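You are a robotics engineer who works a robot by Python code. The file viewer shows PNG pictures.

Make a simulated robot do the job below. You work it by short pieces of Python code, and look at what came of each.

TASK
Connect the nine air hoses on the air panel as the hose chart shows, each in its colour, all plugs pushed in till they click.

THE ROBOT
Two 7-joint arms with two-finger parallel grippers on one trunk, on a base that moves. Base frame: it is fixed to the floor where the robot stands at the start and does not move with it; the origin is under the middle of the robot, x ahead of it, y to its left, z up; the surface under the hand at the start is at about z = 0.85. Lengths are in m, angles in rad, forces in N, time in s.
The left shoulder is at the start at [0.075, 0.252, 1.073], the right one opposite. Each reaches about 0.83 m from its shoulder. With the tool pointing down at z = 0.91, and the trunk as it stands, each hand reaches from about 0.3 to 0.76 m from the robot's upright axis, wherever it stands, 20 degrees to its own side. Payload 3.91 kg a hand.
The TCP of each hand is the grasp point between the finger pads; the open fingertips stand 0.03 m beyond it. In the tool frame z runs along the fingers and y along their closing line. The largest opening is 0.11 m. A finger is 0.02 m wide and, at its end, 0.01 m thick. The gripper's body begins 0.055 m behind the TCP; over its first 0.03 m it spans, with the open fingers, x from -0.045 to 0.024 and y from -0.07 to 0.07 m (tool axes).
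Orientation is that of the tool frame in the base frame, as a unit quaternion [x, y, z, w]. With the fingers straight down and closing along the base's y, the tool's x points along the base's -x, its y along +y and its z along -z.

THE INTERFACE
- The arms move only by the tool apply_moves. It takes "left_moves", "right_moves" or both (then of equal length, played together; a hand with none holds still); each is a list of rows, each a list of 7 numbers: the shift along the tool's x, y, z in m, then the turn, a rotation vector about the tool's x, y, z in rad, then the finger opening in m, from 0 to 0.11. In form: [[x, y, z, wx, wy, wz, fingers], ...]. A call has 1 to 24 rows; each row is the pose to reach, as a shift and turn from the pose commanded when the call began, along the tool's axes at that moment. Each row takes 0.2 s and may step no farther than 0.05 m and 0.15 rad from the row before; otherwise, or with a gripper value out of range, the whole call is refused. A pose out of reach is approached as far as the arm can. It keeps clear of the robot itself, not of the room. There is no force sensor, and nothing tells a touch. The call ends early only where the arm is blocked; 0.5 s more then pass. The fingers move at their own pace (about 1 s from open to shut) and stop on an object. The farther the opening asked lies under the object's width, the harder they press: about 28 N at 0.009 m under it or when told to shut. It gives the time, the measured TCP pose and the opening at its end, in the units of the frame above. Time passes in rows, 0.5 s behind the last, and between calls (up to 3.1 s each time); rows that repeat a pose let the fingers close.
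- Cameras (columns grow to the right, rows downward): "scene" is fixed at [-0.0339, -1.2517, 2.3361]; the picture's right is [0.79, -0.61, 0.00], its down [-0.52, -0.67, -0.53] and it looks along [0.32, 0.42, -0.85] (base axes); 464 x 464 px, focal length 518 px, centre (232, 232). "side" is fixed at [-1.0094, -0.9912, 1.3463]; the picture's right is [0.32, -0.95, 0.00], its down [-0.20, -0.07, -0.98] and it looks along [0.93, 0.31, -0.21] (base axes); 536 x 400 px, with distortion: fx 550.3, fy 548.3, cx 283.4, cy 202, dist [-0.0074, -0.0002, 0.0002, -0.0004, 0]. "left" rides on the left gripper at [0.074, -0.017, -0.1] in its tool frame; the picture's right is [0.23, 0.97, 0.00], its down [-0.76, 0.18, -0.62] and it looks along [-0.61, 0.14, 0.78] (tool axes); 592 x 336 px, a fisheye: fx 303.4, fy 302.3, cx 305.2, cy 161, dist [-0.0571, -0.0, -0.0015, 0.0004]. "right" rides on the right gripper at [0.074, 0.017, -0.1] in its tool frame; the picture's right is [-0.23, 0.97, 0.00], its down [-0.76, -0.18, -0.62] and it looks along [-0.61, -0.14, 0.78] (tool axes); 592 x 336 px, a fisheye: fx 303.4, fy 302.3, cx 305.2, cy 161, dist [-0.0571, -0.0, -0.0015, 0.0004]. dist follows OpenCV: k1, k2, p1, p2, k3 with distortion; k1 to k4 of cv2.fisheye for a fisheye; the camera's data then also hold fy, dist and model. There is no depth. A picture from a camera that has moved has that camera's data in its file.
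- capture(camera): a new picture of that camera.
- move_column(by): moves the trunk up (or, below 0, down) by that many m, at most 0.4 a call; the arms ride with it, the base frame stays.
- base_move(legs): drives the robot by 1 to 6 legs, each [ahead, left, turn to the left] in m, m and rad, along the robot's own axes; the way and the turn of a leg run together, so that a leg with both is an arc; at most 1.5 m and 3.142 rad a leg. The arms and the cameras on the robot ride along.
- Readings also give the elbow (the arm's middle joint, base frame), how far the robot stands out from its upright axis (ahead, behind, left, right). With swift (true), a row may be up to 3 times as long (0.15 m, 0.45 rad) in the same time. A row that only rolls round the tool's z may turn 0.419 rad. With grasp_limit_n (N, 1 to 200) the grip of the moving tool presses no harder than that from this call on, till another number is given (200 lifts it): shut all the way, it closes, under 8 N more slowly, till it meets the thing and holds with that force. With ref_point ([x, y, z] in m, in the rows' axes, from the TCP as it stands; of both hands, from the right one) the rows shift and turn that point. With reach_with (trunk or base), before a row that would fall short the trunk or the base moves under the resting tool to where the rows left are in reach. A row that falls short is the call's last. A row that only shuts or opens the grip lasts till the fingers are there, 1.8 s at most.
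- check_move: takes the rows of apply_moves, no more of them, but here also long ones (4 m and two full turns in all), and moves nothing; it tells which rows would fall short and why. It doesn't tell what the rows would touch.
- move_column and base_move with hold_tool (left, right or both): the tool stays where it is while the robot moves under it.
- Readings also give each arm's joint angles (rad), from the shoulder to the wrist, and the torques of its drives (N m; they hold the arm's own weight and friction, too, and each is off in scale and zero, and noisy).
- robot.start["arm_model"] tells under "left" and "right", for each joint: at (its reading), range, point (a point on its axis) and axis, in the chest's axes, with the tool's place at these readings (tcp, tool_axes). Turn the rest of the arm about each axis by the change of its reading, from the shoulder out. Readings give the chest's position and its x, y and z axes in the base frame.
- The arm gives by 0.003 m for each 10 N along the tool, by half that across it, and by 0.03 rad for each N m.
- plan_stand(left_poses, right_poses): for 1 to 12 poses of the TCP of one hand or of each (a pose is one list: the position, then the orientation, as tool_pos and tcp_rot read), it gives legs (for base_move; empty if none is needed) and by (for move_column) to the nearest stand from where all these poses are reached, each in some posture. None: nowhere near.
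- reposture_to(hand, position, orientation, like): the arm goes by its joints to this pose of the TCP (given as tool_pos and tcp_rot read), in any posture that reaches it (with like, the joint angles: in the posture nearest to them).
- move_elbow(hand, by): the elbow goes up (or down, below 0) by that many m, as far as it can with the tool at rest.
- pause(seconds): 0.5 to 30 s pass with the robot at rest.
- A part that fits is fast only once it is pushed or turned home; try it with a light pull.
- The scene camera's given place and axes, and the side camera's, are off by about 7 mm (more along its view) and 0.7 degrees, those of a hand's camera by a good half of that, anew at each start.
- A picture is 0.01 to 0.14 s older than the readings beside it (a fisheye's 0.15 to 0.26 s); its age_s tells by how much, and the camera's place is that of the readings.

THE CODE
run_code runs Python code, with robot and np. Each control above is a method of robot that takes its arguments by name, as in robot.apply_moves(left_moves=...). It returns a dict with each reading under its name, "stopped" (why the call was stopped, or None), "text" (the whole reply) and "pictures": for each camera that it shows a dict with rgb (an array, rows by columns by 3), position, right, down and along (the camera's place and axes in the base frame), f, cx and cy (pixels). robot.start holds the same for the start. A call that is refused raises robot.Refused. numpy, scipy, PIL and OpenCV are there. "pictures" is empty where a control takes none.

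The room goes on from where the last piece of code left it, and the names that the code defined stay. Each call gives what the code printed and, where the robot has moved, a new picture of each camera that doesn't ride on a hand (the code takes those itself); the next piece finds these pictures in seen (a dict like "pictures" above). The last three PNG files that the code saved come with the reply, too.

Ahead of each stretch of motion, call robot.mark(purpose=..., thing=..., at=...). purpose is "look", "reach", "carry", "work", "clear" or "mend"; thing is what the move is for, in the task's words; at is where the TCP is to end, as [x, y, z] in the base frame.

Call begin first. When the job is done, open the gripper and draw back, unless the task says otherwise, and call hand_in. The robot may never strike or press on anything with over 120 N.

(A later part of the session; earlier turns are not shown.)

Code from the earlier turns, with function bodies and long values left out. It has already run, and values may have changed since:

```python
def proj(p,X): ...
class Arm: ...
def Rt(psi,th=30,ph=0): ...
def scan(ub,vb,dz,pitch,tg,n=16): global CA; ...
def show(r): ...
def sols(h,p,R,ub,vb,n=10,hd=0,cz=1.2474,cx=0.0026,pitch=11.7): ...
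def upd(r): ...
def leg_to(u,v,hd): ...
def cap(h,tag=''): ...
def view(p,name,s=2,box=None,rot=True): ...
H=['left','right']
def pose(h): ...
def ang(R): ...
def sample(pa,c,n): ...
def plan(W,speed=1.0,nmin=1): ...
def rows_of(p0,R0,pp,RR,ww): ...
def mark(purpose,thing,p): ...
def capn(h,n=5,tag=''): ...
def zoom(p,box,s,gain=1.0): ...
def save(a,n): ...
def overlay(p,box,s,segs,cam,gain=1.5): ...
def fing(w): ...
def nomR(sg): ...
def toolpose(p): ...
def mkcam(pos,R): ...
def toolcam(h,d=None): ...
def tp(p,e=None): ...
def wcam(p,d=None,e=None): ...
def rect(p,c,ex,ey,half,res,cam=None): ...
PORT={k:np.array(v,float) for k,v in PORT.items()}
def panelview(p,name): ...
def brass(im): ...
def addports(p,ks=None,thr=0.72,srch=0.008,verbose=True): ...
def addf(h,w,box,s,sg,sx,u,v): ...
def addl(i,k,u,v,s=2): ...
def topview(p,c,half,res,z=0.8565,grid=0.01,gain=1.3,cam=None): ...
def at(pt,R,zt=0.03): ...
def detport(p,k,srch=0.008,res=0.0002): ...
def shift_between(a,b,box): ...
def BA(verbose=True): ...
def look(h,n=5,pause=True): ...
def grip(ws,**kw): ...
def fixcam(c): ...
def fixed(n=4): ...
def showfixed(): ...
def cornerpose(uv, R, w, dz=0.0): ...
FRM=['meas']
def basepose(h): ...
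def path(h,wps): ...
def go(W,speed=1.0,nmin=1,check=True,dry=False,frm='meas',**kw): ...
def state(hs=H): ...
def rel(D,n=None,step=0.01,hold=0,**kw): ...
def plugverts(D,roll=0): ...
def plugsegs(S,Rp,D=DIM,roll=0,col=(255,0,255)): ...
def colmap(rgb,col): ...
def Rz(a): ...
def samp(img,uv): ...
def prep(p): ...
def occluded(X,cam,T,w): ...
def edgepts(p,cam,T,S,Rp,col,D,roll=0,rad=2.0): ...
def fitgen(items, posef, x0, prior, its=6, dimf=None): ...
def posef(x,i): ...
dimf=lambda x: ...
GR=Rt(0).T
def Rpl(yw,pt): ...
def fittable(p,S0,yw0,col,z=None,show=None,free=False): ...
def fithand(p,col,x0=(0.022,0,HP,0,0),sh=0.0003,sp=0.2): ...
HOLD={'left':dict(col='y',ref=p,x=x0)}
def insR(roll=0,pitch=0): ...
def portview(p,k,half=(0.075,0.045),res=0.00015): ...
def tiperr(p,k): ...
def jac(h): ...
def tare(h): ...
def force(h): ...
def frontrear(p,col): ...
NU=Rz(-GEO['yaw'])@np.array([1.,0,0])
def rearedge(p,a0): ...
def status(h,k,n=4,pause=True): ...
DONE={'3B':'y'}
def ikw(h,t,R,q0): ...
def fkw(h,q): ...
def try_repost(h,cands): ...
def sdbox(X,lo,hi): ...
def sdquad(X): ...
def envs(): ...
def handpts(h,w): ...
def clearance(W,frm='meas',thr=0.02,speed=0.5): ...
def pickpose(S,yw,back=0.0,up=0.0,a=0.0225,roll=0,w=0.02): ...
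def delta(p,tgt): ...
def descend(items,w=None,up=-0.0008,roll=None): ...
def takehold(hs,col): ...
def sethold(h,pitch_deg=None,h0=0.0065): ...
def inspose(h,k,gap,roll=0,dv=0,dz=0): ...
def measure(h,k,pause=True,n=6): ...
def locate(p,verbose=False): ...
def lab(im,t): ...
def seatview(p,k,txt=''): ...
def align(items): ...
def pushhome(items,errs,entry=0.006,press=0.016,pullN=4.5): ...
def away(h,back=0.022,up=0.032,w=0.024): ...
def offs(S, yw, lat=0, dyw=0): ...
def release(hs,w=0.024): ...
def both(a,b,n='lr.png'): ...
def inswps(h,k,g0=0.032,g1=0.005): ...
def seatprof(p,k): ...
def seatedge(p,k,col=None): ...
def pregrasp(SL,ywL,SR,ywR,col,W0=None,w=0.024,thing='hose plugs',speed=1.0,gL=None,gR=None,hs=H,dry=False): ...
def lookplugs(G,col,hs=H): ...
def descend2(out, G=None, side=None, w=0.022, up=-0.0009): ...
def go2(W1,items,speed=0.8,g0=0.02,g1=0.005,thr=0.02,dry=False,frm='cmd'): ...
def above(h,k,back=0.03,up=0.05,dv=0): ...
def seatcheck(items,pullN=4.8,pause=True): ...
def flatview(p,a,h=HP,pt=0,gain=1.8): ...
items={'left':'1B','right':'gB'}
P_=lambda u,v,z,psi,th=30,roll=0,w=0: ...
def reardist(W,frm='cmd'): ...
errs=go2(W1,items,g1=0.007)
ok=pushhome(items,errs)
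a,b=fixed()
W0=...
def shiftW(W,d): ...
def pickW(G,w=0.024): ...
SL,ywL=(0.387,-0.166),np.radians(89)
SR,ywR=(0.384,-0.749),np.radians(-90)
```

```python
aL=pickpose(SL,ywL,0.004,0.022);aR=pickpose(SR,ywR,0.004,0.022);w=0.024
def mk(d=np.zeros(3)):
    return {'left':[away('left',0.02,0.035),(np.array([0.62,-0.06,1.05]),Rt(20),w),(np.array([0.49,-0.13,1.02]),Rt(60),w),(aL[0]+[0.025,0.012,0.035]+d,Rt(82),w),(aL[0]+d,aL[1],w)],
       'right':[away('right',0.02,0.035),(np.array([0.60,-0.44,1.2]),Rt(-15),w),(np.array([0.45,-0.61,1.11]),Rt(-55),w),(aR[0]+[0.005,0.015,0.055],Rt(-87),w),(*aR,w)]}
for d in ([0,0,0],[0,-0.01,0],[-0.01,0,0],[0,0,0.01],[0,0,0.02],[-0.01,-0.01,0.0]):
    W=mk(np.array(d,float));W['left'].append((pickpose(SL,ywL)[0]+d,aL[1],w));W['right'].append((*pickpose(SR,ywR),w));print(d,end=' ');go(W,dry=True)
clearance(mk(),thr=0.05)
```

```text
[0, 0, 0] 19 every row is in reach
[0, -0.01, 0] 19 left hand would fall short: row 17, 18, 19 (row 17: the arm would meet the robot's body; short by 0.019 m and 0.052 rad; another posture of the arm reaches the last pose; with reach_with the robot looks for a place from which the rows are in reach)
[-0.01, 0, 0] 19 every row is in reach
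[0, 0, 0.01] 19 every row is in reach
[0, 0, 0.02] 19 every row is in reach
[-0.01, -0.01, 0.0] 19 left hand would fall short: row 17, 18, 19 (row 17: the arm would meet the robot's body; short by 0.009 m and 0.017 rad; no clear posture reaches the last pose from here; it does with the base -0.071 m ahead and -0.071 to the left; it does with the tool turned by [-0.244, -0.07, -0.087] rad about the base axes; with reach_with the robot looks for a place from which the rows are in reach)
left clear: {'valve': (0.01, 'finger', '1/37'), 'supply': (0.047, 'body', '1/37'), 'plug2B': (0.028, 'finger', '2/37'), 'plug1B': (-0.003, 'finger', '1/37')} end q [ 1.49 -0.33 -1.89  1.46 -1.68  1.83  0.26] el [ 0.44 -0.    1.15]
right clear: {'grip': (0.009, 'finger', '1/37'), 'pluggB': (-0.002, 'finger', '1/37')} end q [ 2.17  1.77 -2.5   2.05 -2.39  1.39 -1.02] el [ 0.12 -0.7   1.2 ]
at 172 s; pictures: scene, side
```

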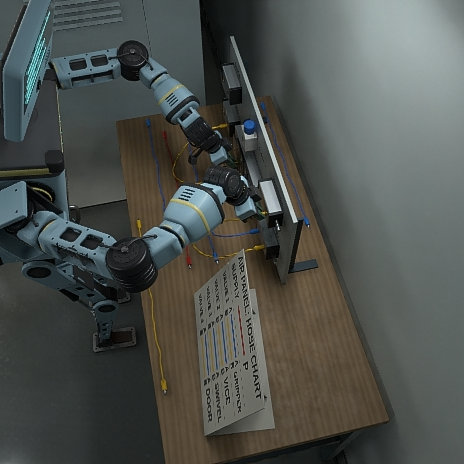

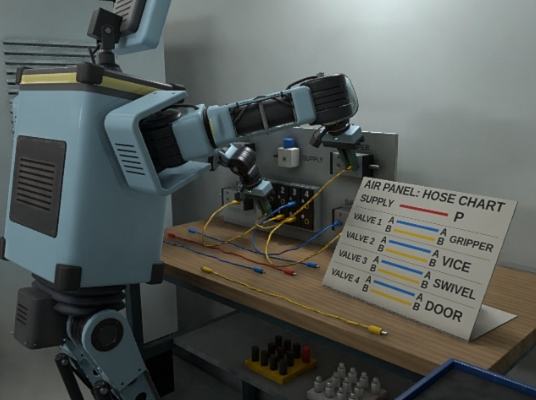

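```python
mark('clear','yellow hose on valve 1 B and GRIPPER B',away('left',0.02,0.035)[0]);release(H)
aL=pickpose(SL,ywL,0.0,0.022);W=mk()
mark('reach','plugs of the last yellow hose',W['left'][-1][0]);go(W)
out=lookplugs(dict(left=(SL,ywL),right=(SR,ywR)),'y')
a,b=fixed();save(both(zoom(a,(130,90,310,290),4,1.2),zoom(b,(170,120,400,300),4,1.3)),'sc.png')
```

```text
left moved mm [-0.4  1.8  0.2] asked [ 2. -0.  0.]
right moved mm [-0.7  0.6  0.7] asked [ 2. -0.  0.]
left [ 0.7283 -0.0628  0.9559] [-0.3  0.8 -0.1] err [ 1.9 -0.1  2. ] [-1.  0.  0.] w 0.0237 q [ 1.74  0.23 -1.91  1.33 -2.04  1.03 -1.83] el [0.48 0.18 1.22] tq [19.7, -0.73, 6.95, -1.27, -0.45, -0.13, 0.06]
right [ 0.7269 -0.4027  1.1451] [0.  0.6 0.1] err [-1.6 -0.3 -1.8] [ 2. -5.  5.] w 0.0239 q [ 2.12  0.81 -1.88  1.6  -1.7   1.15 -2.3 ] el [ 0.39 -0.59  1.32] tq [18.91, -2.98, 9.08, -1.67, -0.48, -0.05, 0.12]
rows 18 t 177.4
left [ 0.3843 -0.1949  0.903 ] [89.1  0.2 -0. ] err [-2.2 -0.1 -0.3] [-3. -0.  1.] w 0.0237 q [ 1.5  -0.32 -1.89  1.48 -1.67  1.82  0.28] el [0.44 0.   1.15] tq [13.04, -3.67, 6.91, 0.55, 0.19, 0.57, 0.13]
right [ 0.3796 -0.7156  0.9042] [-90.3  -0.3  -0.2] err [-4.4  0.5  0.9] [-5.  3. -5.] w 0.0239 q [ 1.8   1.71 -2.18  2.07 -2.36  1.34 -0.95] el [ 0.13 -0.71  1.23] tq [4.76, -0.09, 6.99, 1.49, -0.69, 0.48, 0.17]
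left shoulder [ 0.3863 -0.17    0.8568] yaw 89.7 pitch 0.0 rms 0.26 117 | in hand mm [ 18.3  -1.1 -15.6] yaw 0.7
no ports seen
right shoulder [ 0.3838 -0.7474  0.8568] yaw -89.4 pitch 0.0 rms 0.28 118 | in hand mm [ 25.5   3.5 -16.3] yaw 0.9
Traceback (most recent call last):
  File "code107", line 5, in <module>
    a,b=fixed();save(both(zoom(a,(130,90,310,290),4,1.2),zoom(b,(170,120,400,300),4,1.3)),'sc.png')
                     ~~~~^^^^^^^^^^^^^^^^^^^^^^^^^^^^^^^^^^^^^^^^^^^^^^^^^^^^^^^^^^^^^^^^
  File "code79", line 19, in both
    def both(a,b,n='lr.png'): save(np.vstack([zoom(a,(0,0,592,300),2),zoom(b,(0,0,592,300),2)]),n)
                                              ~~~~^^^^^^^^^^^^^^^^^^^
  File "code14", line 9, in zoom
    im=p['rgb'][box[1]:box[3],box[0]:box[2]].astype(np.float32)*gain
       ~^^^^^^^
IndexError: only integers, slices (`:`), ellipsis (`...`), numpy.newaxis (`None`) and integer or boolean arrays are valid indices
at 178 s; pictures: scene, side, a.png, lr.png
```

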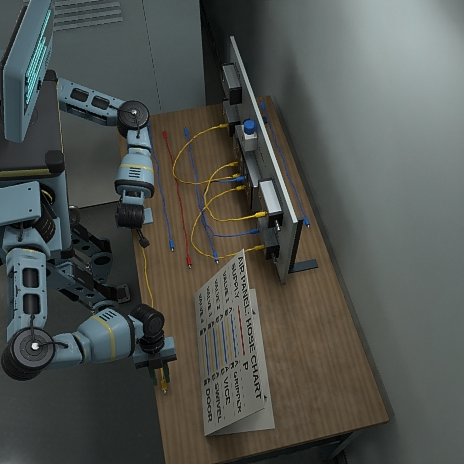

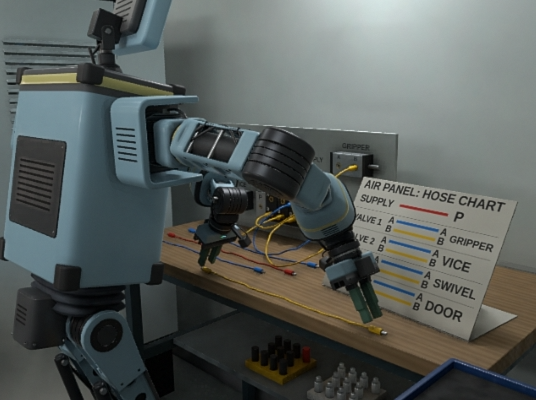

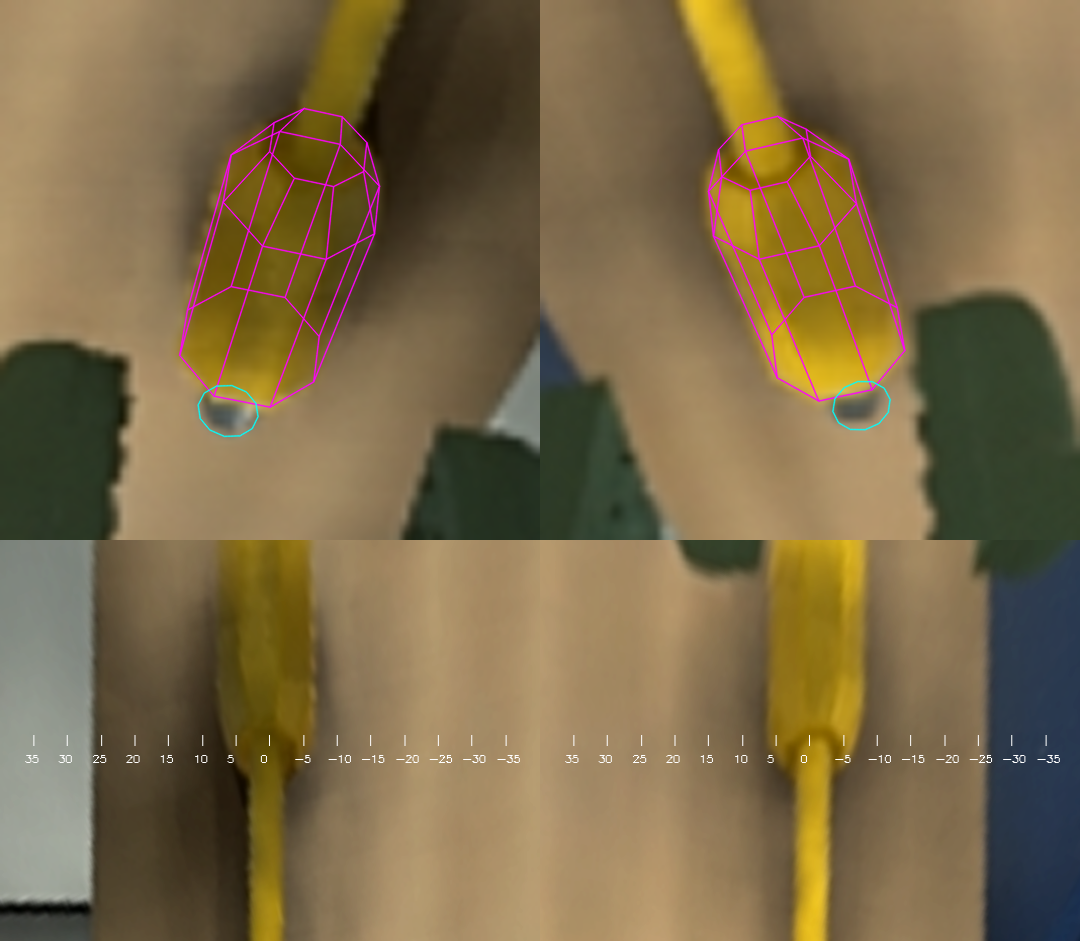

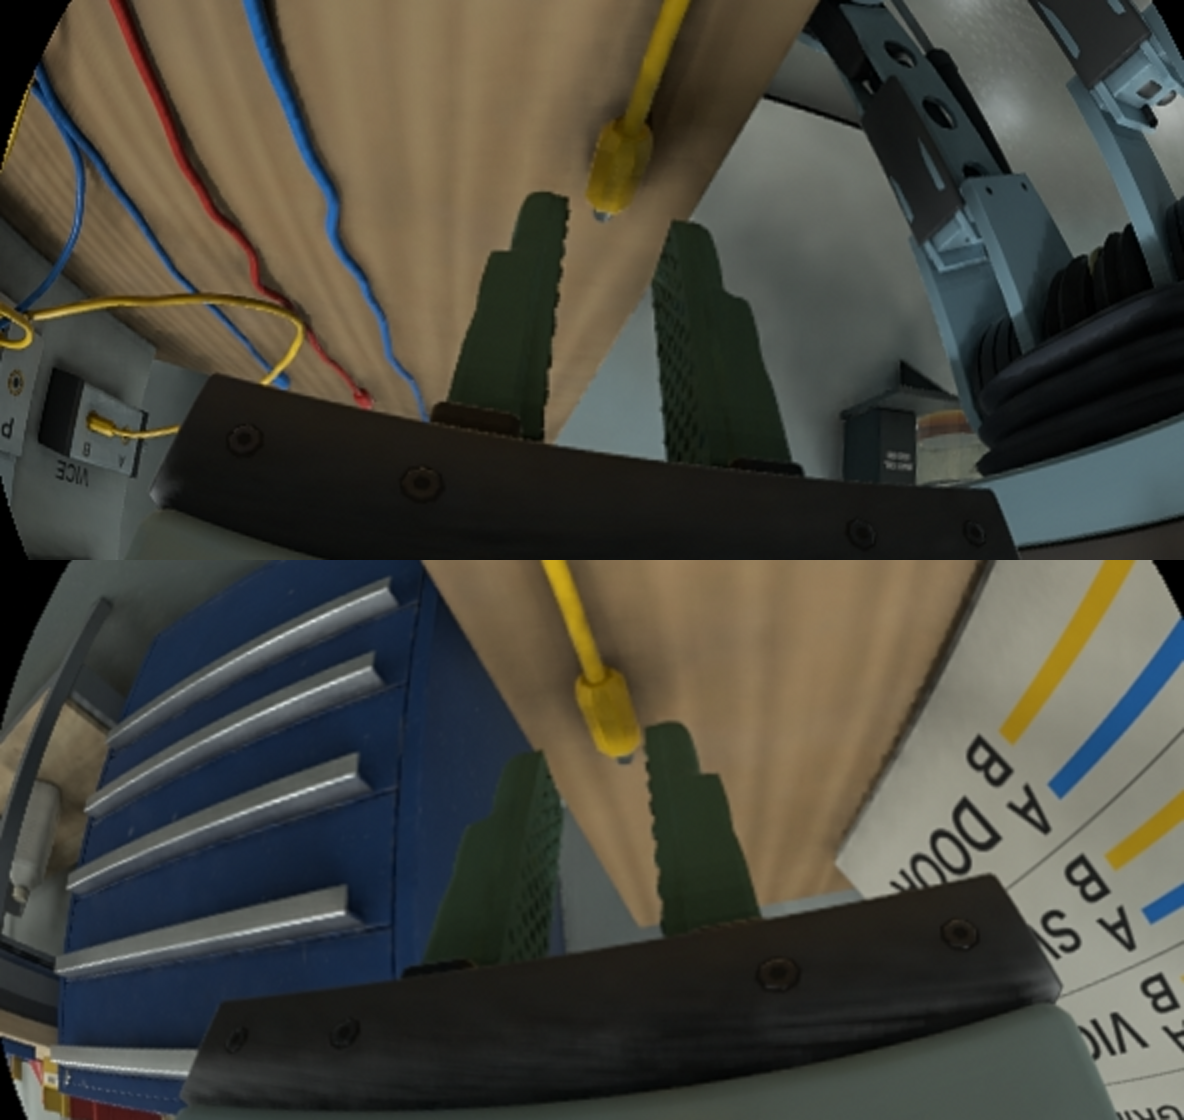

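```python
S_,y_=out['left'][1:];G={'left':(S_+np.array([0,0.001,0]),y_)}
Wd={h:[(*pickpose(*(G.get(h) or out[h][1:]),0.001,0.010,w=0.012),0.022),(*pickpose(*(G.get(h) or out[h][1:]),0,-0.001,w=0.012),0.022)] for h in H}
c=go(Wd,dry=True,nmin=3)
if 'short' not in c['text']:
    descend2(out,G=G);ps=takehold(H,'y');save(np.hstack([flatview(HOLD[h]['ref'],HOLD[h]['af0']) for h in H]),'a.png')
```

```text
3 every row is in reach
rows 3 t 179.2
left [ 0.3863 -0.1976  0.8809] [89.4  0.1 -0. ] err [0.2 0.2 0.5] [-2. -0. -5.] w 0.0219 q [ 1.39 -0.31 -1.86  1.42 -1.79  1.87  0.24] el [0.43 0.   1.12] tq [12.74, -3.77, 6.58, 1.69, 0.12, 0.31, 0.05]
right [ 0.3838 -0.718   0.8806] [-89.2   0.2  -0.1] err [0.4 0.6 0.2] [4. 3. 2.] w 0.0219 q [ 1.76  1.66 -2.22  2.01 -2.38  1.26 -0.91] el [ 0.15 -0.71  1.23] tq [5.48, 0.45, 7.0, 1.24, -0.55, 0.56, 0.08]
left pushes with N [-1.3 -0.3 -1.4]
right pushes with N [-0.2 -0.2 -0.7]
grip {'left': 0.012, 'right': 0.012} None
left pushes with N [-1.5 -0.5 -3.5]
left in hand: shoulder mm [21.    0.06  7.31] yaw,pitch [-0.1  2.8] +- [0.49 0.15 0.25] [0.4 0.6] tip [32.99  0.04  7.89] rms 0.31 74
   corner z 0.8496 front,rear 23.29 -9.88 len 33.17 pitch deg 3.5
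right pushes with N [-0.3 -0.2 -0.8]
right in hand: shoulder mm [23.35 -0.37  6.94] yaw,pitch [-0.9  1.4] +- [0.45 0.15 0.26] [0.4 0.5] tip [35.35 -0.56  7.23] rms 0.27 73
   corner z 0.8493 front,rear 24.53 -7.54 len 32.07 pitch deg 2.3
at 180 s; pictures: scene, side, a.png
```

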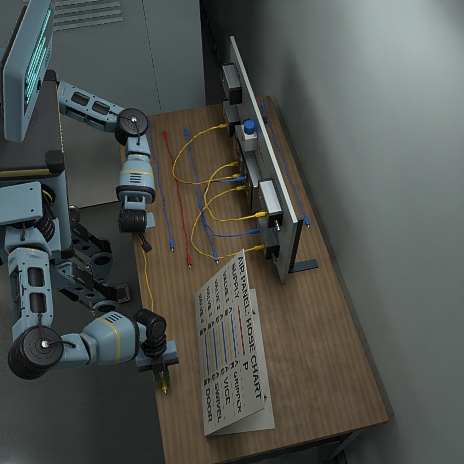

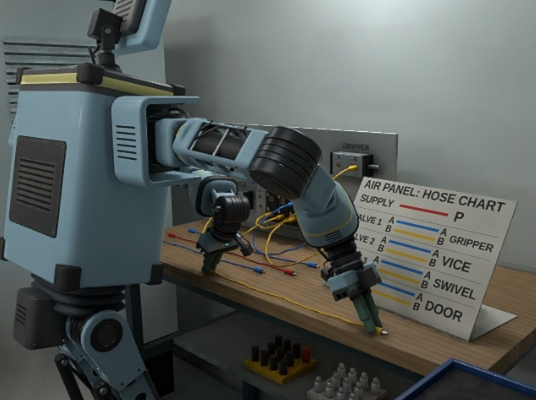

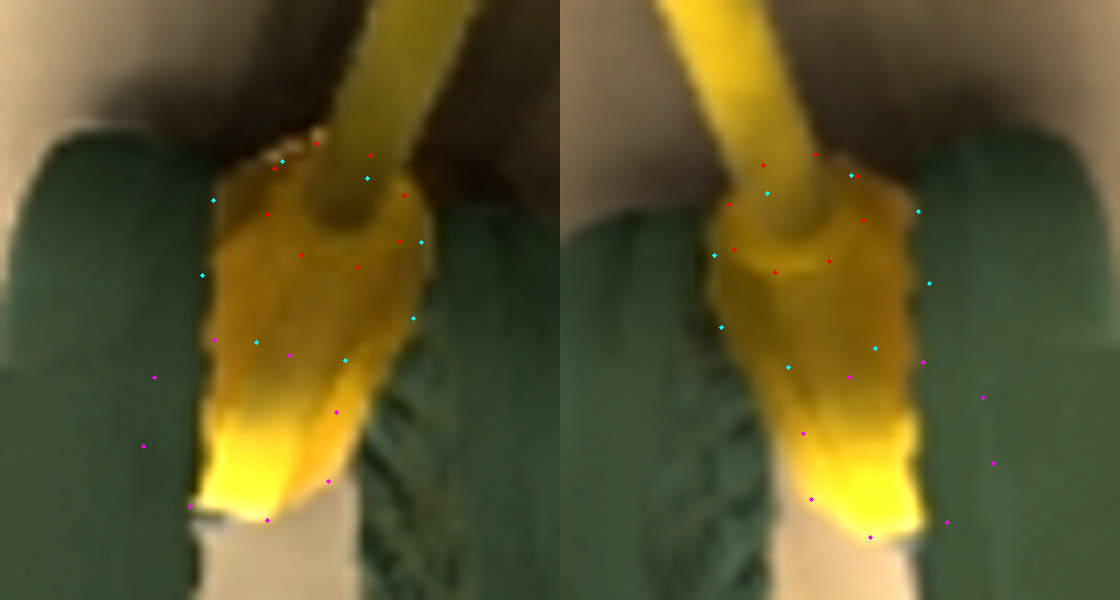

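```python
sethold('left',1.2,0.0065);sethold('right',0.2,0.0063)
a,b=fixed(6);save(zoom(a,(160,110,290,280),7,1.3),'sc.png');save(zoom(b,(190,140,380,290),6,1.4),'sd.png')
```

```text
left a 22.0 tip h 7.25 pitch 1.2
right a 24.6 tip h 6.42 pitch 0.2
at 180 s; pictures: sc.png, sd.png
```

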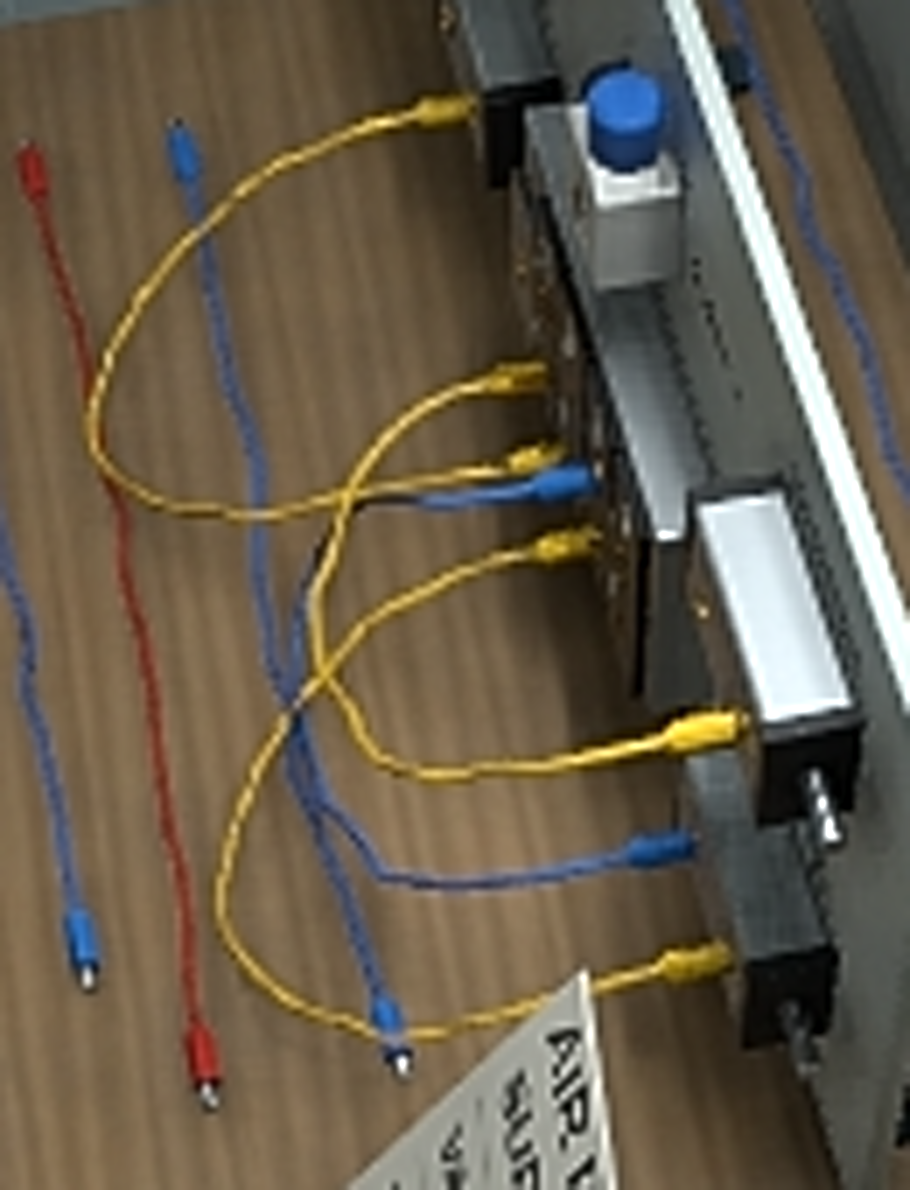

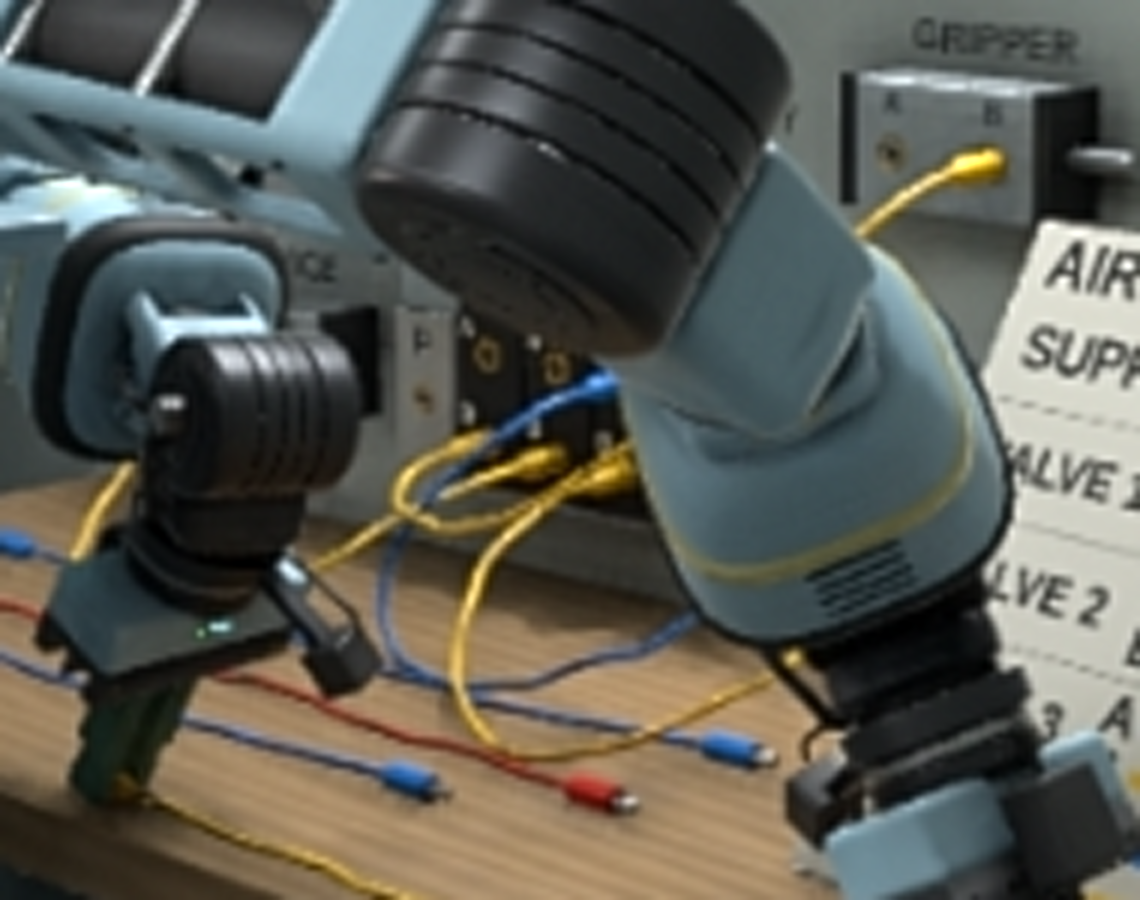

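```python
from scipy.optimize import least_squares
from scipy.interpolate import CubicSpline
from scipy.spatial import cKDTree
HOSE={}
def fithose(k1,k2,views,L=0.515,bulge=0.13,drop=0.04,n=9):
    A=PORT[k1]-NU*0.03;B=PORT[k2]-NU*0.03;s=np.linspace(0,1,n+2);ss=np.linspace(0,1,121)
    X0=A+(B-A)*s[1:-1,None]-NU*bulge*np.sin(np.pi*s[1:-1,None])**0.7-np.array([0,0,drop])*np.sin(np.pi*s[1:-1,None])
    def cur(x): return CubicSpline(s,np.vstack([A,x.reshape(-1,3),B]),bc_type=((1,-NU*L),(1,NU*L)))
    def res(x):
        c=cur(x);P=c(ss);r=[(np.linalg.norm(c(s[1:]-0.5/(n+1),1),axis=1)-L)/0.03,c(s,2).ravel()/8,np.clip(0.852-P[::6,2],0,None)/0.002,[(np.linalg.norm(np.diff(P,axis=0),axis=1).sum()-L)/0.005]]
        for cam,pts in views:
            uv=proj(cam,P);d=np.diff(uv,axis=0)
            t=np.clip(((pts[:,None]-uv[None,:-1])*d).sum(-1)/(d*d).sum(-1),0,1);r.append(np.linalg.norm(pts[:,None]-uv[None,:-1]-t[...,None]*d,axis=-1).min(1)/0.6)
        return np.concatenate(r)
    o=least_squares(res,X0.ravel());P=cur(o.x)(ss);HOSE[k1]=P;print(k1,k2,'cost',round(o.cost,1));print(P[::12].round(3).tolist());return P
zp=lambda pts,off,s:(np.array(pts,float)+0.5)/s-0.5+off
fithose('1B','gB',[(a,zp([(430,405),(380,445),(348,500),(322,580),(318,650),(345,715),(385,765),(450,775),(550,763),(620,745)],(160,110),7)),(b,zp([(415,470),(398,497),(420,522),(470,526),(520,510),(570,480),(625,443),(865,232),(900,200)],(190,140),6))])
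fithose('3A','sA',[(a,zp([(480,497),(420,502),(365,500),(312,565),(297,640),(297,720),(325,805),(385,878),(470,885),(560,872)],(160,110),7)),(b,zp([(540,410),(480,450),(430,495),(392,555),(383,620),(405,668),(480,687),(545,680),(600,658),(660,638)],(190,140),6))],drop=0.09)
fithose('3B','sB',[(a,zp([(470,568),(400,605),(340,660),(290,715),(245,800),(222,890),(245,970),(310,1015),(410,1035),(500,1015),(610,980)],(160,110),7)),(b,zp([(540,505),(490,555),(462,620),(460,690),(490,745),(560,757),(640,738),(720,700),(770,680)],(190,140),6))],bulge=0.18,drop=0.07)
fithose('2B','vB',[(a,zp([(450,477),(350,497),(260,517),(170,508),(110,475),(92,420),(125,320),(200,230),(280,165),(370,125)],(160,110),7)),(b,zp([(450,490),(385,527),(320,565),(120,475),(95,515),(80,555)],(190,140),6))],bulge=0.18,drop=0.07)
def hoseclear(W,frm='cmd',thr=0.02,speed=0.5):
    FRM[0]=frm;pas,S,n=plan(W,speed)
    for h in S:
        best={}
        for i,(t,R,w) in enumerate(zip(*S[h])):
            Pp,rad,nm=handpts(h,max(w,0.012));X=Pp@R.T+t
            for k,P in HOSE.items():
                d=cKDTree(P).query(X)[0]-rad-0.002
                for part in set(nm):
                    m=np.array(nm)==part;dd=d[m].min()
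                    if dd<best.get((k,part),(9,))[0]: best[k,part]=(round(float(dd),3),f'{i+1}/{n}')
        print(h,'hoses:',{k:v for k,v in best.items() if v[0]<thr})
items={'left':'dB','right':'4B'}
W1={'left':[P_(0.392,-0.188,0.915,88),P_(0.44,-0.10,1.03,75),P_(0.52,0.02,1.14,45),P_(0.60,0.08,1.17,12),above('left','dB',0.035,0.01)],
    'right':[P_(0.385,-0.695,0.915,-89),P_(0.41,-0.53,1.02,-78),P_(0.50,-0.35,1.12,-45),P_(0.635,-0.24,1.09,-10),above('right','4B',0.012,0.055)]}
W={h:W1[h]+inswps(h,items[h],0.02,0.006) for h in H};print(reardist(W));hoseclear({h:W[h]+[(*inspose(h,items[h],-0.013),0)] for h in H});go2(W1,items,dry=True,thr=0.05)
```

```text
1B gB cost 2.6
[[0.728, -0.063, 0.931], [0.679, -0.076, 0.928], [0.643, -0.113, 0.924], [0.622, -0.16, 0.928], [0.612, -0.209, 0.941], [0.614, -0.254, 0.966], [0.616, -0.297, 0.995], [0.633, -0.334, 1.027], [0.659, -0.364, 1.061], [0.684, -0.387, 1.099], [0.726, -0.403, 1.12]]
3A sA cost 2.3
[[0.727, -0.167, 0.981], [0.682, -0.152, 0.966], [0.657, -0.121, 0.934], [0.63, -0.112, 0.892], [0.61, -0.141, 0.857], [0.602, -0.191, 0.855], [0.604, -0.241, 0.866], [0.609, -0.287, 0.888], [0.64, -0.323, 0.908], [0.679, -0.343, 0.935], [0.727, -0.353, 0.95]]
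3B sB cost 2.5
[[0.727, -0.167, 0.931], [0.676, -0.169, 0.925], [0.63, -0.184, 0.906], [0.59, -0.207, 0.883], [0.56, -0.243, 0.86], [0.546, -0.291, 0.854], [0.561, -0.339, 0.866], [0.592, -0.375, 0.888], [0.634, -0.397, 0.907], [0.679, -0.403, 0.934], [0.726, -0.413, 0.95]]
2B vB cost 0.6
[[0.728, -0.115, 0.931], [0.677, -0.11, 0.927], [0.629, -0.1, 0.91], [0.584, -0.083, 0.893], [0.545, -0.051, 0.885], [0.533, -0.003, 0.876], [0.552, 0.043, 0.885], [0.589, 0.075, 0.901], [0.632, 0.094, 0.922], [0.678, 0.101, 0.943], [0.729, 0.1, 0.95]]
[0.514 0.507 0.499 0.49  0.48  0.468 0.457 0.445 0.434 0.423 0.413 0.404 0.395 0.386 0.377 0.368 0.359 0.351 0.345 0.339 0.335 0.331 0.33  0.331 0.336 0.345
 0.355 0.359 0.359]
left hoses: {}
right hoses: {}
left clear: {'panel': (0.045, 'finger', '47/47'), 'door': (0.003, 'finger', '47/47')} end q [ 1.91  0.64 -1.57  1.54 -1.86  1.34 -2.22] el [0.43 0.31 1.28]
right clear: {'panel': (0.049, 'finger', '47/47'), 'valve': (0.006, 'finger', '47/47'), 'plug3B': (0.033, 'finger', '47/47'), 'plug3A': (0.023, 'finger', '47/47')} end q [ 1.82  0.33 -2.01  1.44 -2.03  0.97 -1.77] el [ 0.47 -0.45  1.24]
24 right hand would fall short: row 8, 9, 10 (row 8: joint 4 at its end (1 is at the shoulder); short by 0.017 m and 0.035 rad; another posture of the arm reaches the last pose; with reach_with the robot looks for a place from which the rows are in reach)
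at 180 s; pictures: scene, side
```

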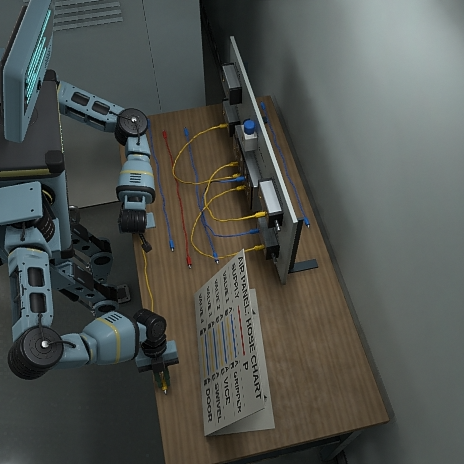

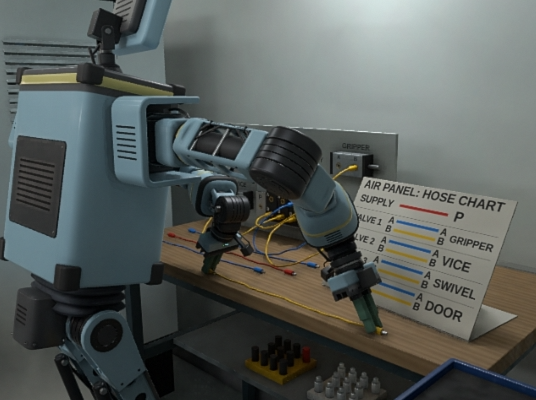

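```python
W1={'left':[P_(0.392,-0.188,0.915,88),P_(0.44,-0.10,1.0,75),P_(0.52,0.02,1.12,45),P_(0.60,0.08,1.17,12),above('left','dB',0.035,0.01)],
    'right':[P_(0.387,-0.695,0.915,-89),P_(0.435,-0.52,0.96,-82),P_(0.535,-0.34,1.08,-50),P_(0.645,-0.235,1.08,-10),above('right','4B',0.012,0.055)]}
W={h:W1[h]+inswps(h,items[h],0.02,0.006) for h in H};print(reardist(W));hoseclear({h:W[h]+[(*inspose(h,items[h],-0.013),0)] for h in H},thr=0.03);go2(W1,items,dry=True,thr=0.05)
```

```text
[0.515 0.508 0.5   0.49  0.478 0.465 0.452 0.438 0.426 0.415 0.406 0.397 0.388 0.38  0.373 0.366 0.36  0.354 0.35  0.345 0.342 0.338 0.335 0.331 0.329 0.332
 0.338 0.346 0.356 0.359 0.359]
left hoses: {}
right hoses: {('3A', 'body'): (0.022, '50/50'), ('3A', 'finger'): (0.022, '50/50')}
left clear: {'panel': (0.045, 'finger', '50/50'), 'door': (0.003, 'finger', '50/50')} end q [ 1.91  0.64 -1.56  1.54 -1.86  1.35 -2.22] el [0.43 0.31 1.28]
right clear: {'panel': (0.049, 'finger', '50/50'), 'valve': (0.006, 'finger', '50/50'), 'plug3B': (0.033, 'finger', '50/50'), 'plug3A': (0.023, 'finger', '50/50')} end q [ 1.74  0.36 -1.89  1.44 -2.1   1.05 -1.82] el [ 0.47 -0.46  1.22]
25 every row is in reach
at 180 s; pictures: scene, side
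```

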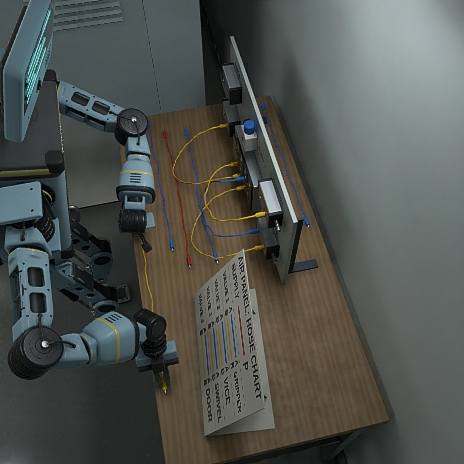

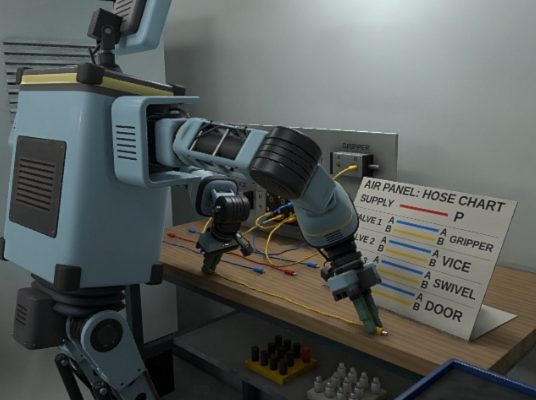

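```python
FRM[0]='cmd';print(plan({h:W1[h]+inswps(h,items[h],0.02,0.007) for h in H},1.0)[2])
errs=go2(W1,items,speed=1.0,g1=0.007)
```

```text
24
left clear: {'door': (0.003, 'finger', '50/50')} end q [ 1.91  0.64 -1.56  1.54 -1.86  1.35 -2.22] el [0.43 0.31 1.28]
right clear: {'valve': (0.006, 'finger', '50/50')} end q [ 1.74  0.36 -1.89  1.44 -2.1   1.05 -1.82] el [ 0.47 -0.46  1.22]
25 every row is in reach
rows 24 t 185.5
left [0.7131 0.0852 1.1448] [-0.2  0.9  0.2] err [ 1.2 -1.5 -0.1] [ 3. -6.  1.] w 0.012 q [ 2.06  0.66 -1.79  1.64 -1.77  1.23 -2.13] el [0.41 0.32 1.32] tq [18.47, -0.89, 8.26, -2.09, -0.46, -0.4, 0.14]
right [ 0.7112 -0.2199  0.9594] [-0.1  0.5  0.2] err [ 3.8 -0.9  3.4] [4. 5. 3.] w 0.012 q [ 1.72  0.4  -1.86  1.51 -2.13  1.09 -1.79] el [ 0.47 -0.47  1.22] tq [19.96, -0.78, 8.74, -0.33, -0.56, 0.11, 0.1]
118 left dA:1.0,0.1(0.99) S:-0.0,-0.1(0.94)
pose corr [ 0.4 -0.8 -0.3 -0.2  0.  -0. ]
   w 0.012 front/rear change mm -0.19 3.33
left dB tip rel. port mm [-5.25 -1.79 -0.9 ] axis yaw,pitch [0.1 0.4]
119 right 1A:-0.4,0.9(0.97)
pose corr [-0.2  0.1 -0.5 -0.3  0.1  0.1]
   w 0.012 front/rear change mm -0.05 2.75
right 4B tip rel. port mm [-3.61 -0.86  2.57] axis yaw,pitch [ 0.1 -0.3]
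at 186 s; pictures: scene, side, a.png, lr.png
```

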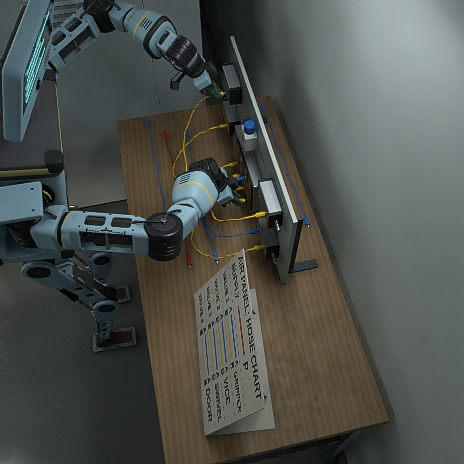

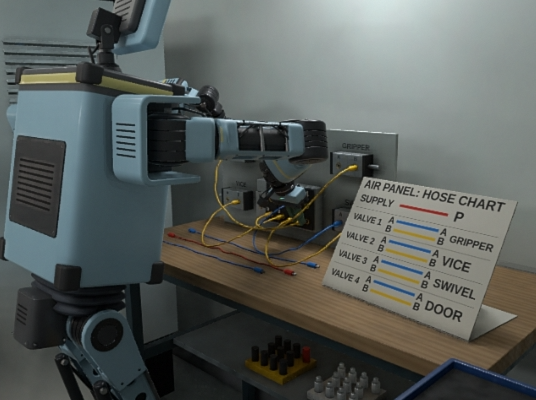

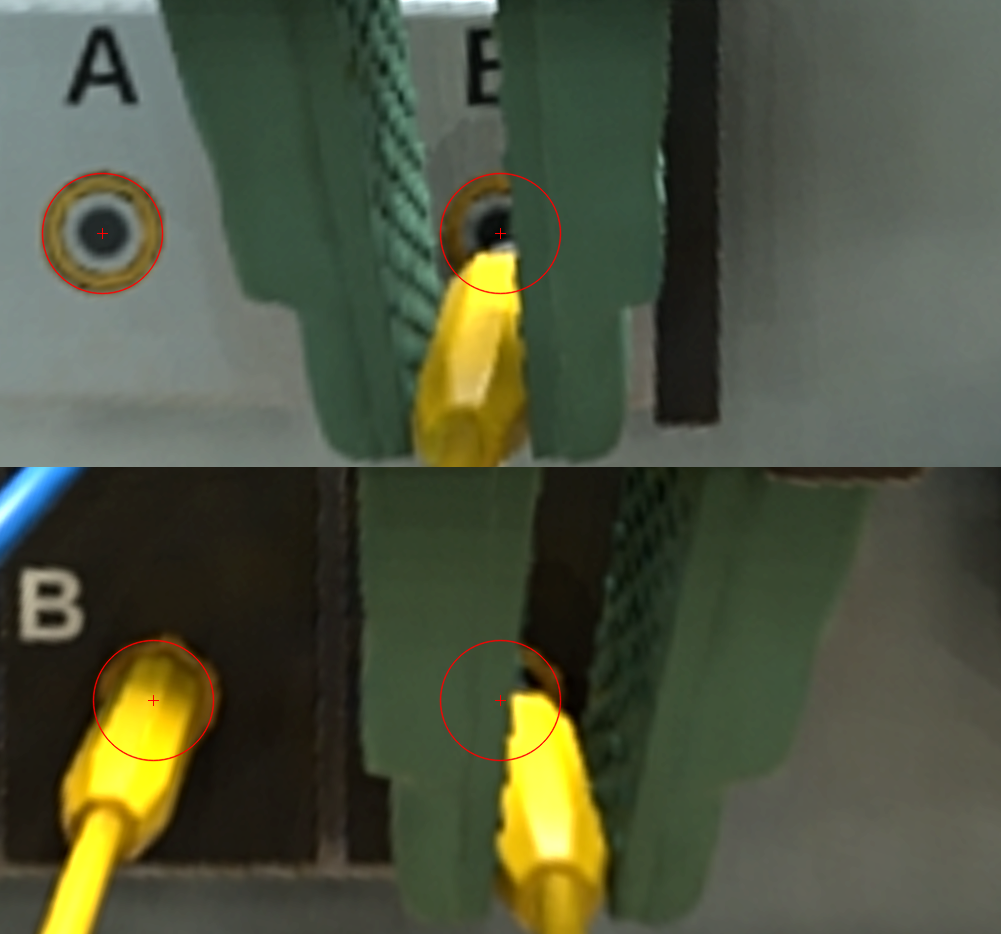

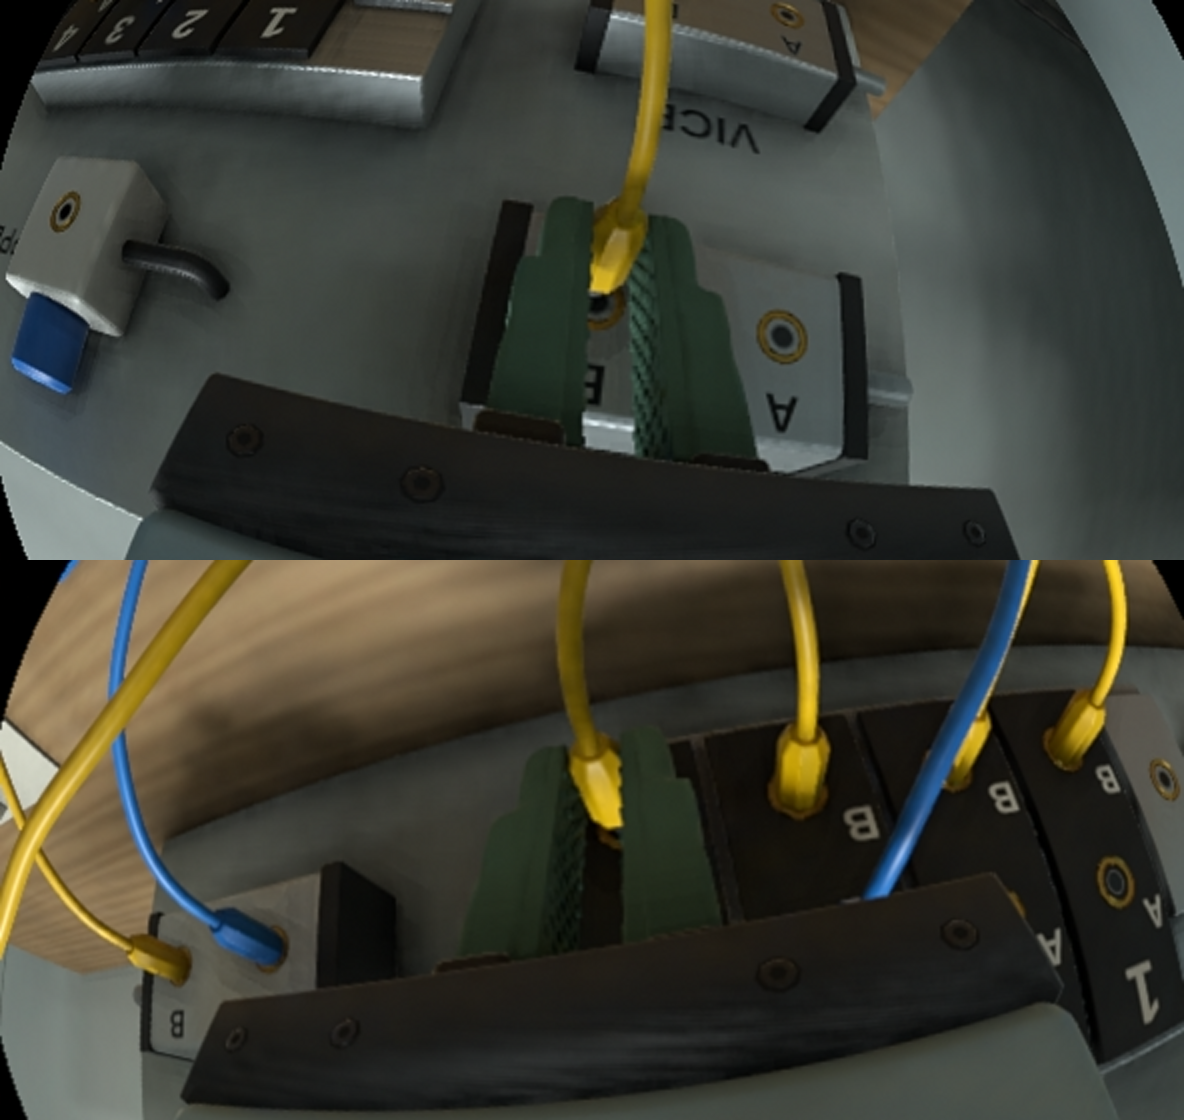

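```python
def relen(hs,items,k=0.6):
    errs={}
    for h in hs:
        p=look(h,6,False);addports(p,thr=0.8,srch=0.004,verbose=False);locate(p);H_=HOLD[h];af,ar=frontrear(p,H_['col']);print(h,'front,rear,len',np.round([af*1e3,ar*1e3,(af-ar)*1e3],2))
        H_['af0']=(H_['af0']+af)/2;H_['ar0']=H_['ar']=ar;pt=np.degrees(max(0,af-ar-0.02985)*0.55/0.0299)
        sethold(h,k*pt+(1-k)*np.degrees(H_['pitch']),{'left':0.0065,'right':0.0063}[h]);errs[h]=tiperr(p,items[h])
    return errs
errs=relen(H,items,0.75)
ok=pushhome(items,errs);print(ok,DONE)
```

```text
left front,rear,len [23.1  -6.42 29.51]
left a 22.7 tip h 6.69 pitch 0.3
left dB tip rel. port mm [-4.54 -1.79 -1.47] axis yaw,pitch [ 0.1 -0.5]
right front,rear,len [24.47 -4.78 29.26]
right a 24.7 tip h 6.33 pitch 0.0
right 4B tip rel. port mm [-3.5  -0.86  2.48] axis yaw,pitch [ 0.1 -0.5]
left moved mm [2.1 1.3 0.2] asked [2.5 1.4 1.2]
right moved mm [-0.2  0.7 -2.3] asked [ 1.5  0.7 -2. ]
left [0.7154 0.0865 1.1447] [-0.2  1.2 -0. ] err [ 1.1 -1.6 -1.4] [-1. -0.  1.] w 0.012 q [ 2.06  0.66 -1.78  1.62 -1.76  1.23 -2.15] el [0.42 0.32 1.32] tq [19.12, -1.78, 8.37, -2.01, -0.5, -0.27, 0.12]
right [ 0.7105 -0.2191  0.9572] [-0.1  0.5  0.2] err [ 1.6 -0.8  3.2] [4. 5. 3.] w 0.012 q [ 1.71  0.39 -1.86  1.51 -2.13  1.09 -1.79] el [ 0.47 -0.47  1.22] tq [20.47, -0.04, 8.55, 0.13, -0.6, 0.14, 0.13]
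122 left dA:0.4,-0.8(0.98) S:-1.4,-1.1(0.94)
pose corr [ 0.6 -0.1  0.5 -0.1 -0.1  0.1]
   w 0.012 front/rear change mm -0.08 0.12
left dB tip rel. port mm [-2.56 -0.13 -0.38] axis yaw,pitch [ 0.  -0.9]
123 right 1A:-0.9,0.3(0.98)
pose corr [-0.3  0.3 -0.2 -0.1  0.   0.2]
   w 0.012 front/rear change mm -0.02 -0.02
right 4B tip rel. port mm [-2.92  0.31  0.39] axis yaw,pitch [ 0.2 -0.5]
left moved mm [7.  0.  2.2] asked [8.6 0.1 0.3]
right moved mm [ 7.7  0.2 -0.1] asked [ 8.9 -0.3 -0.3]
left [0.7223 0.0864 1.1469] [-0.4  1.1 -0.1] err [-0.6 -1.8  0.5] [-2. -1. -2.] w 0.012 q [ 2.05  0.65 -1.78  1.58 -1.75  1.23 -2.17] el [0.42 0.31 1.32] tq [18.17, -0.8, 8.02, -3.72, -1.09, -0.34, 0.19]
right [ 0.7181 -0.2189  0.9572] [-0.   0.6  0.4] err [ 0.3 -0.3  3.5] [7. 6. 4.] w 0.0119 q [ 1.71  0.38 -1.86  1.47 -2.12  1.07 -1.82] el [ 0.47 -0.47  1.21] tq [20.96, 0.38, 8.39, -1.26, -1.03, 0.3, 0.15]
left pushes with N [ 4.3  1.5 -1.2]
left depth about 4.5
right pushes with N [ 2.8 -0.5 -1.1]
right depth about 4.8
left moved mm [ 7.9  0.  -0.6] asked [16.  -0.1  0. ]
right moved mm [ 8.  -0.3  0. ] asked [16.  -0.1  0. ]
left [0.7302 0.0864 1.1463] [-0.3  2.   0. ] err [-8.7 -1.7 -0.1] [ 1. 14. -1.] w 0.012 q [ 2.04  0.62 -1.77  1.51 -1.73  1.23 -2.22] el [0.42 0.3  1.32] tq [21.55, -1.17, 10.49, -6.72, -2.96, -2.49, 0.06]
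right [ 0.7262 -0.2192  0.9572] [-0.2  1.  -0. ] err [-7.6 -0.5  3.5] [-0. 15.  0.] w 0.0119 q [ 1.7   0.36 -1.85  1.4  -2.08  1.06 -1.87] el [ 0.47 -0.46  1.21] tq [24.31, -0.06, 10.44, -3.56, -2.37, -1.21, 0.12]
left pushes with N [17.5 -0.8  2.1]
left dB tip rel. port mm [12.53 -0.23 -0.25] axis yaw,pitch [-0.  -1.9]
   slip in fingers mm -0.43
right pushes with N [14.3  3.1 -1.7]
right 4B tip rel. port mm [12.29 -0.09  0.12] axis yaw,pitch [ 0.  -1.1]
   slip in fingers mm -0.29
left moved mm [-0.8  0.5 -0.8] asked [-11.6   0.1  -0. ]
right moved mm [-0.3 -0.3 -0.5] asked [-9.9  0.1 -0. ]
left [0.7294 0.0869 1.1456] [-0.5  1.1 -0.2] err [ 2.1 -1.3 -0.8] [-3. -1. -5.] w 0.012 q [ 2.05  0.64 -1.77  1.55 -1.75  1.22 -2.19] el [0.42 0.31 1.31] tq [18.89, 0.2, 8.19, -3.16, -0.54, 0.24, 0.15]
right [ 0.7258 -0.2194  0.9567] [-0.1  0.4  0.3] err [ 1.9 -0.8  3. ] [6. 4. 3.] w 0.0119 q [ 1.71  0.37 -1.85  1.44 -2.11  1.06 -1.84] el [ 0.47 -0.46  1.21] tq [19.47, 0.26, 7.5, 0.32, -0.42, 0.21, 0.16]
left pushes with N [-1.   2.8  0.9]
right pushes with N [-0.2  0.1 -2.4]
left moved mm [0. 0. 0.] asked [-1.7  0.  -0. ]
right moved mm [-0.4  0.9 -0.8] asked [-2.  0. -0.]
left [0.7294 0.0869 1.1456] [-0.2  1.  -0. ] err [ 3.8 -1.3 -0.8] [-0. -3.  0.] w 0.012 q [ 2.05  0.64 -1.77  1.56 -1.76  1.22 -2.18] el [0.42 0.31 1.32] tq [19.35, 0.02, 7.81, -1.9, -0.01, 0.68, 0.15]
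right [ 0.7254 -0.2185  0.9559] [-0.2  0.3  0.3] err [3.5 0.1 2.2] [5. 1. 1.] w 0.0119 q [ 1.71  0.37 -1.85  1.45 -2.12  1.07 -1.83] el [ 0.47 -0.46  1.21] tq [18.84, -0.39, 7.3, 1.6, 0.23, 0.52, 0.16]
left pushes with N [-5.4  2.5  1.1]
left dB tip rel. port mm [12.42 -0.26 -0.14] axis yaw,pitch [-0.1 -0.7]
   slip in fingers mm -0.52
right pushes with N [-4.2 -0.1 -1.7]
right 4B tip rel. port mm [12.23  0.24 -0.06] axis yaw,pitch [0.1 0.1]
   slip in fingers mm -0.31
>> left dB depth 12.04 12.14 edge 6.44 6.31 forces 17.5 -5.4
>> right 4B depth 12.51 12.12 edge 6.67 6.21 forces 14.3 -4.2
True {'3B': 'y', 'sB': 'y', '3A': 'b', 'sA': 'b', 'vB': 'y', '2B': 'y', '1B': 'y', 'gB': 'y', 'dB': 'y', '4B': 'y'}
at 192 s; pictures: scene, side, b.png
```

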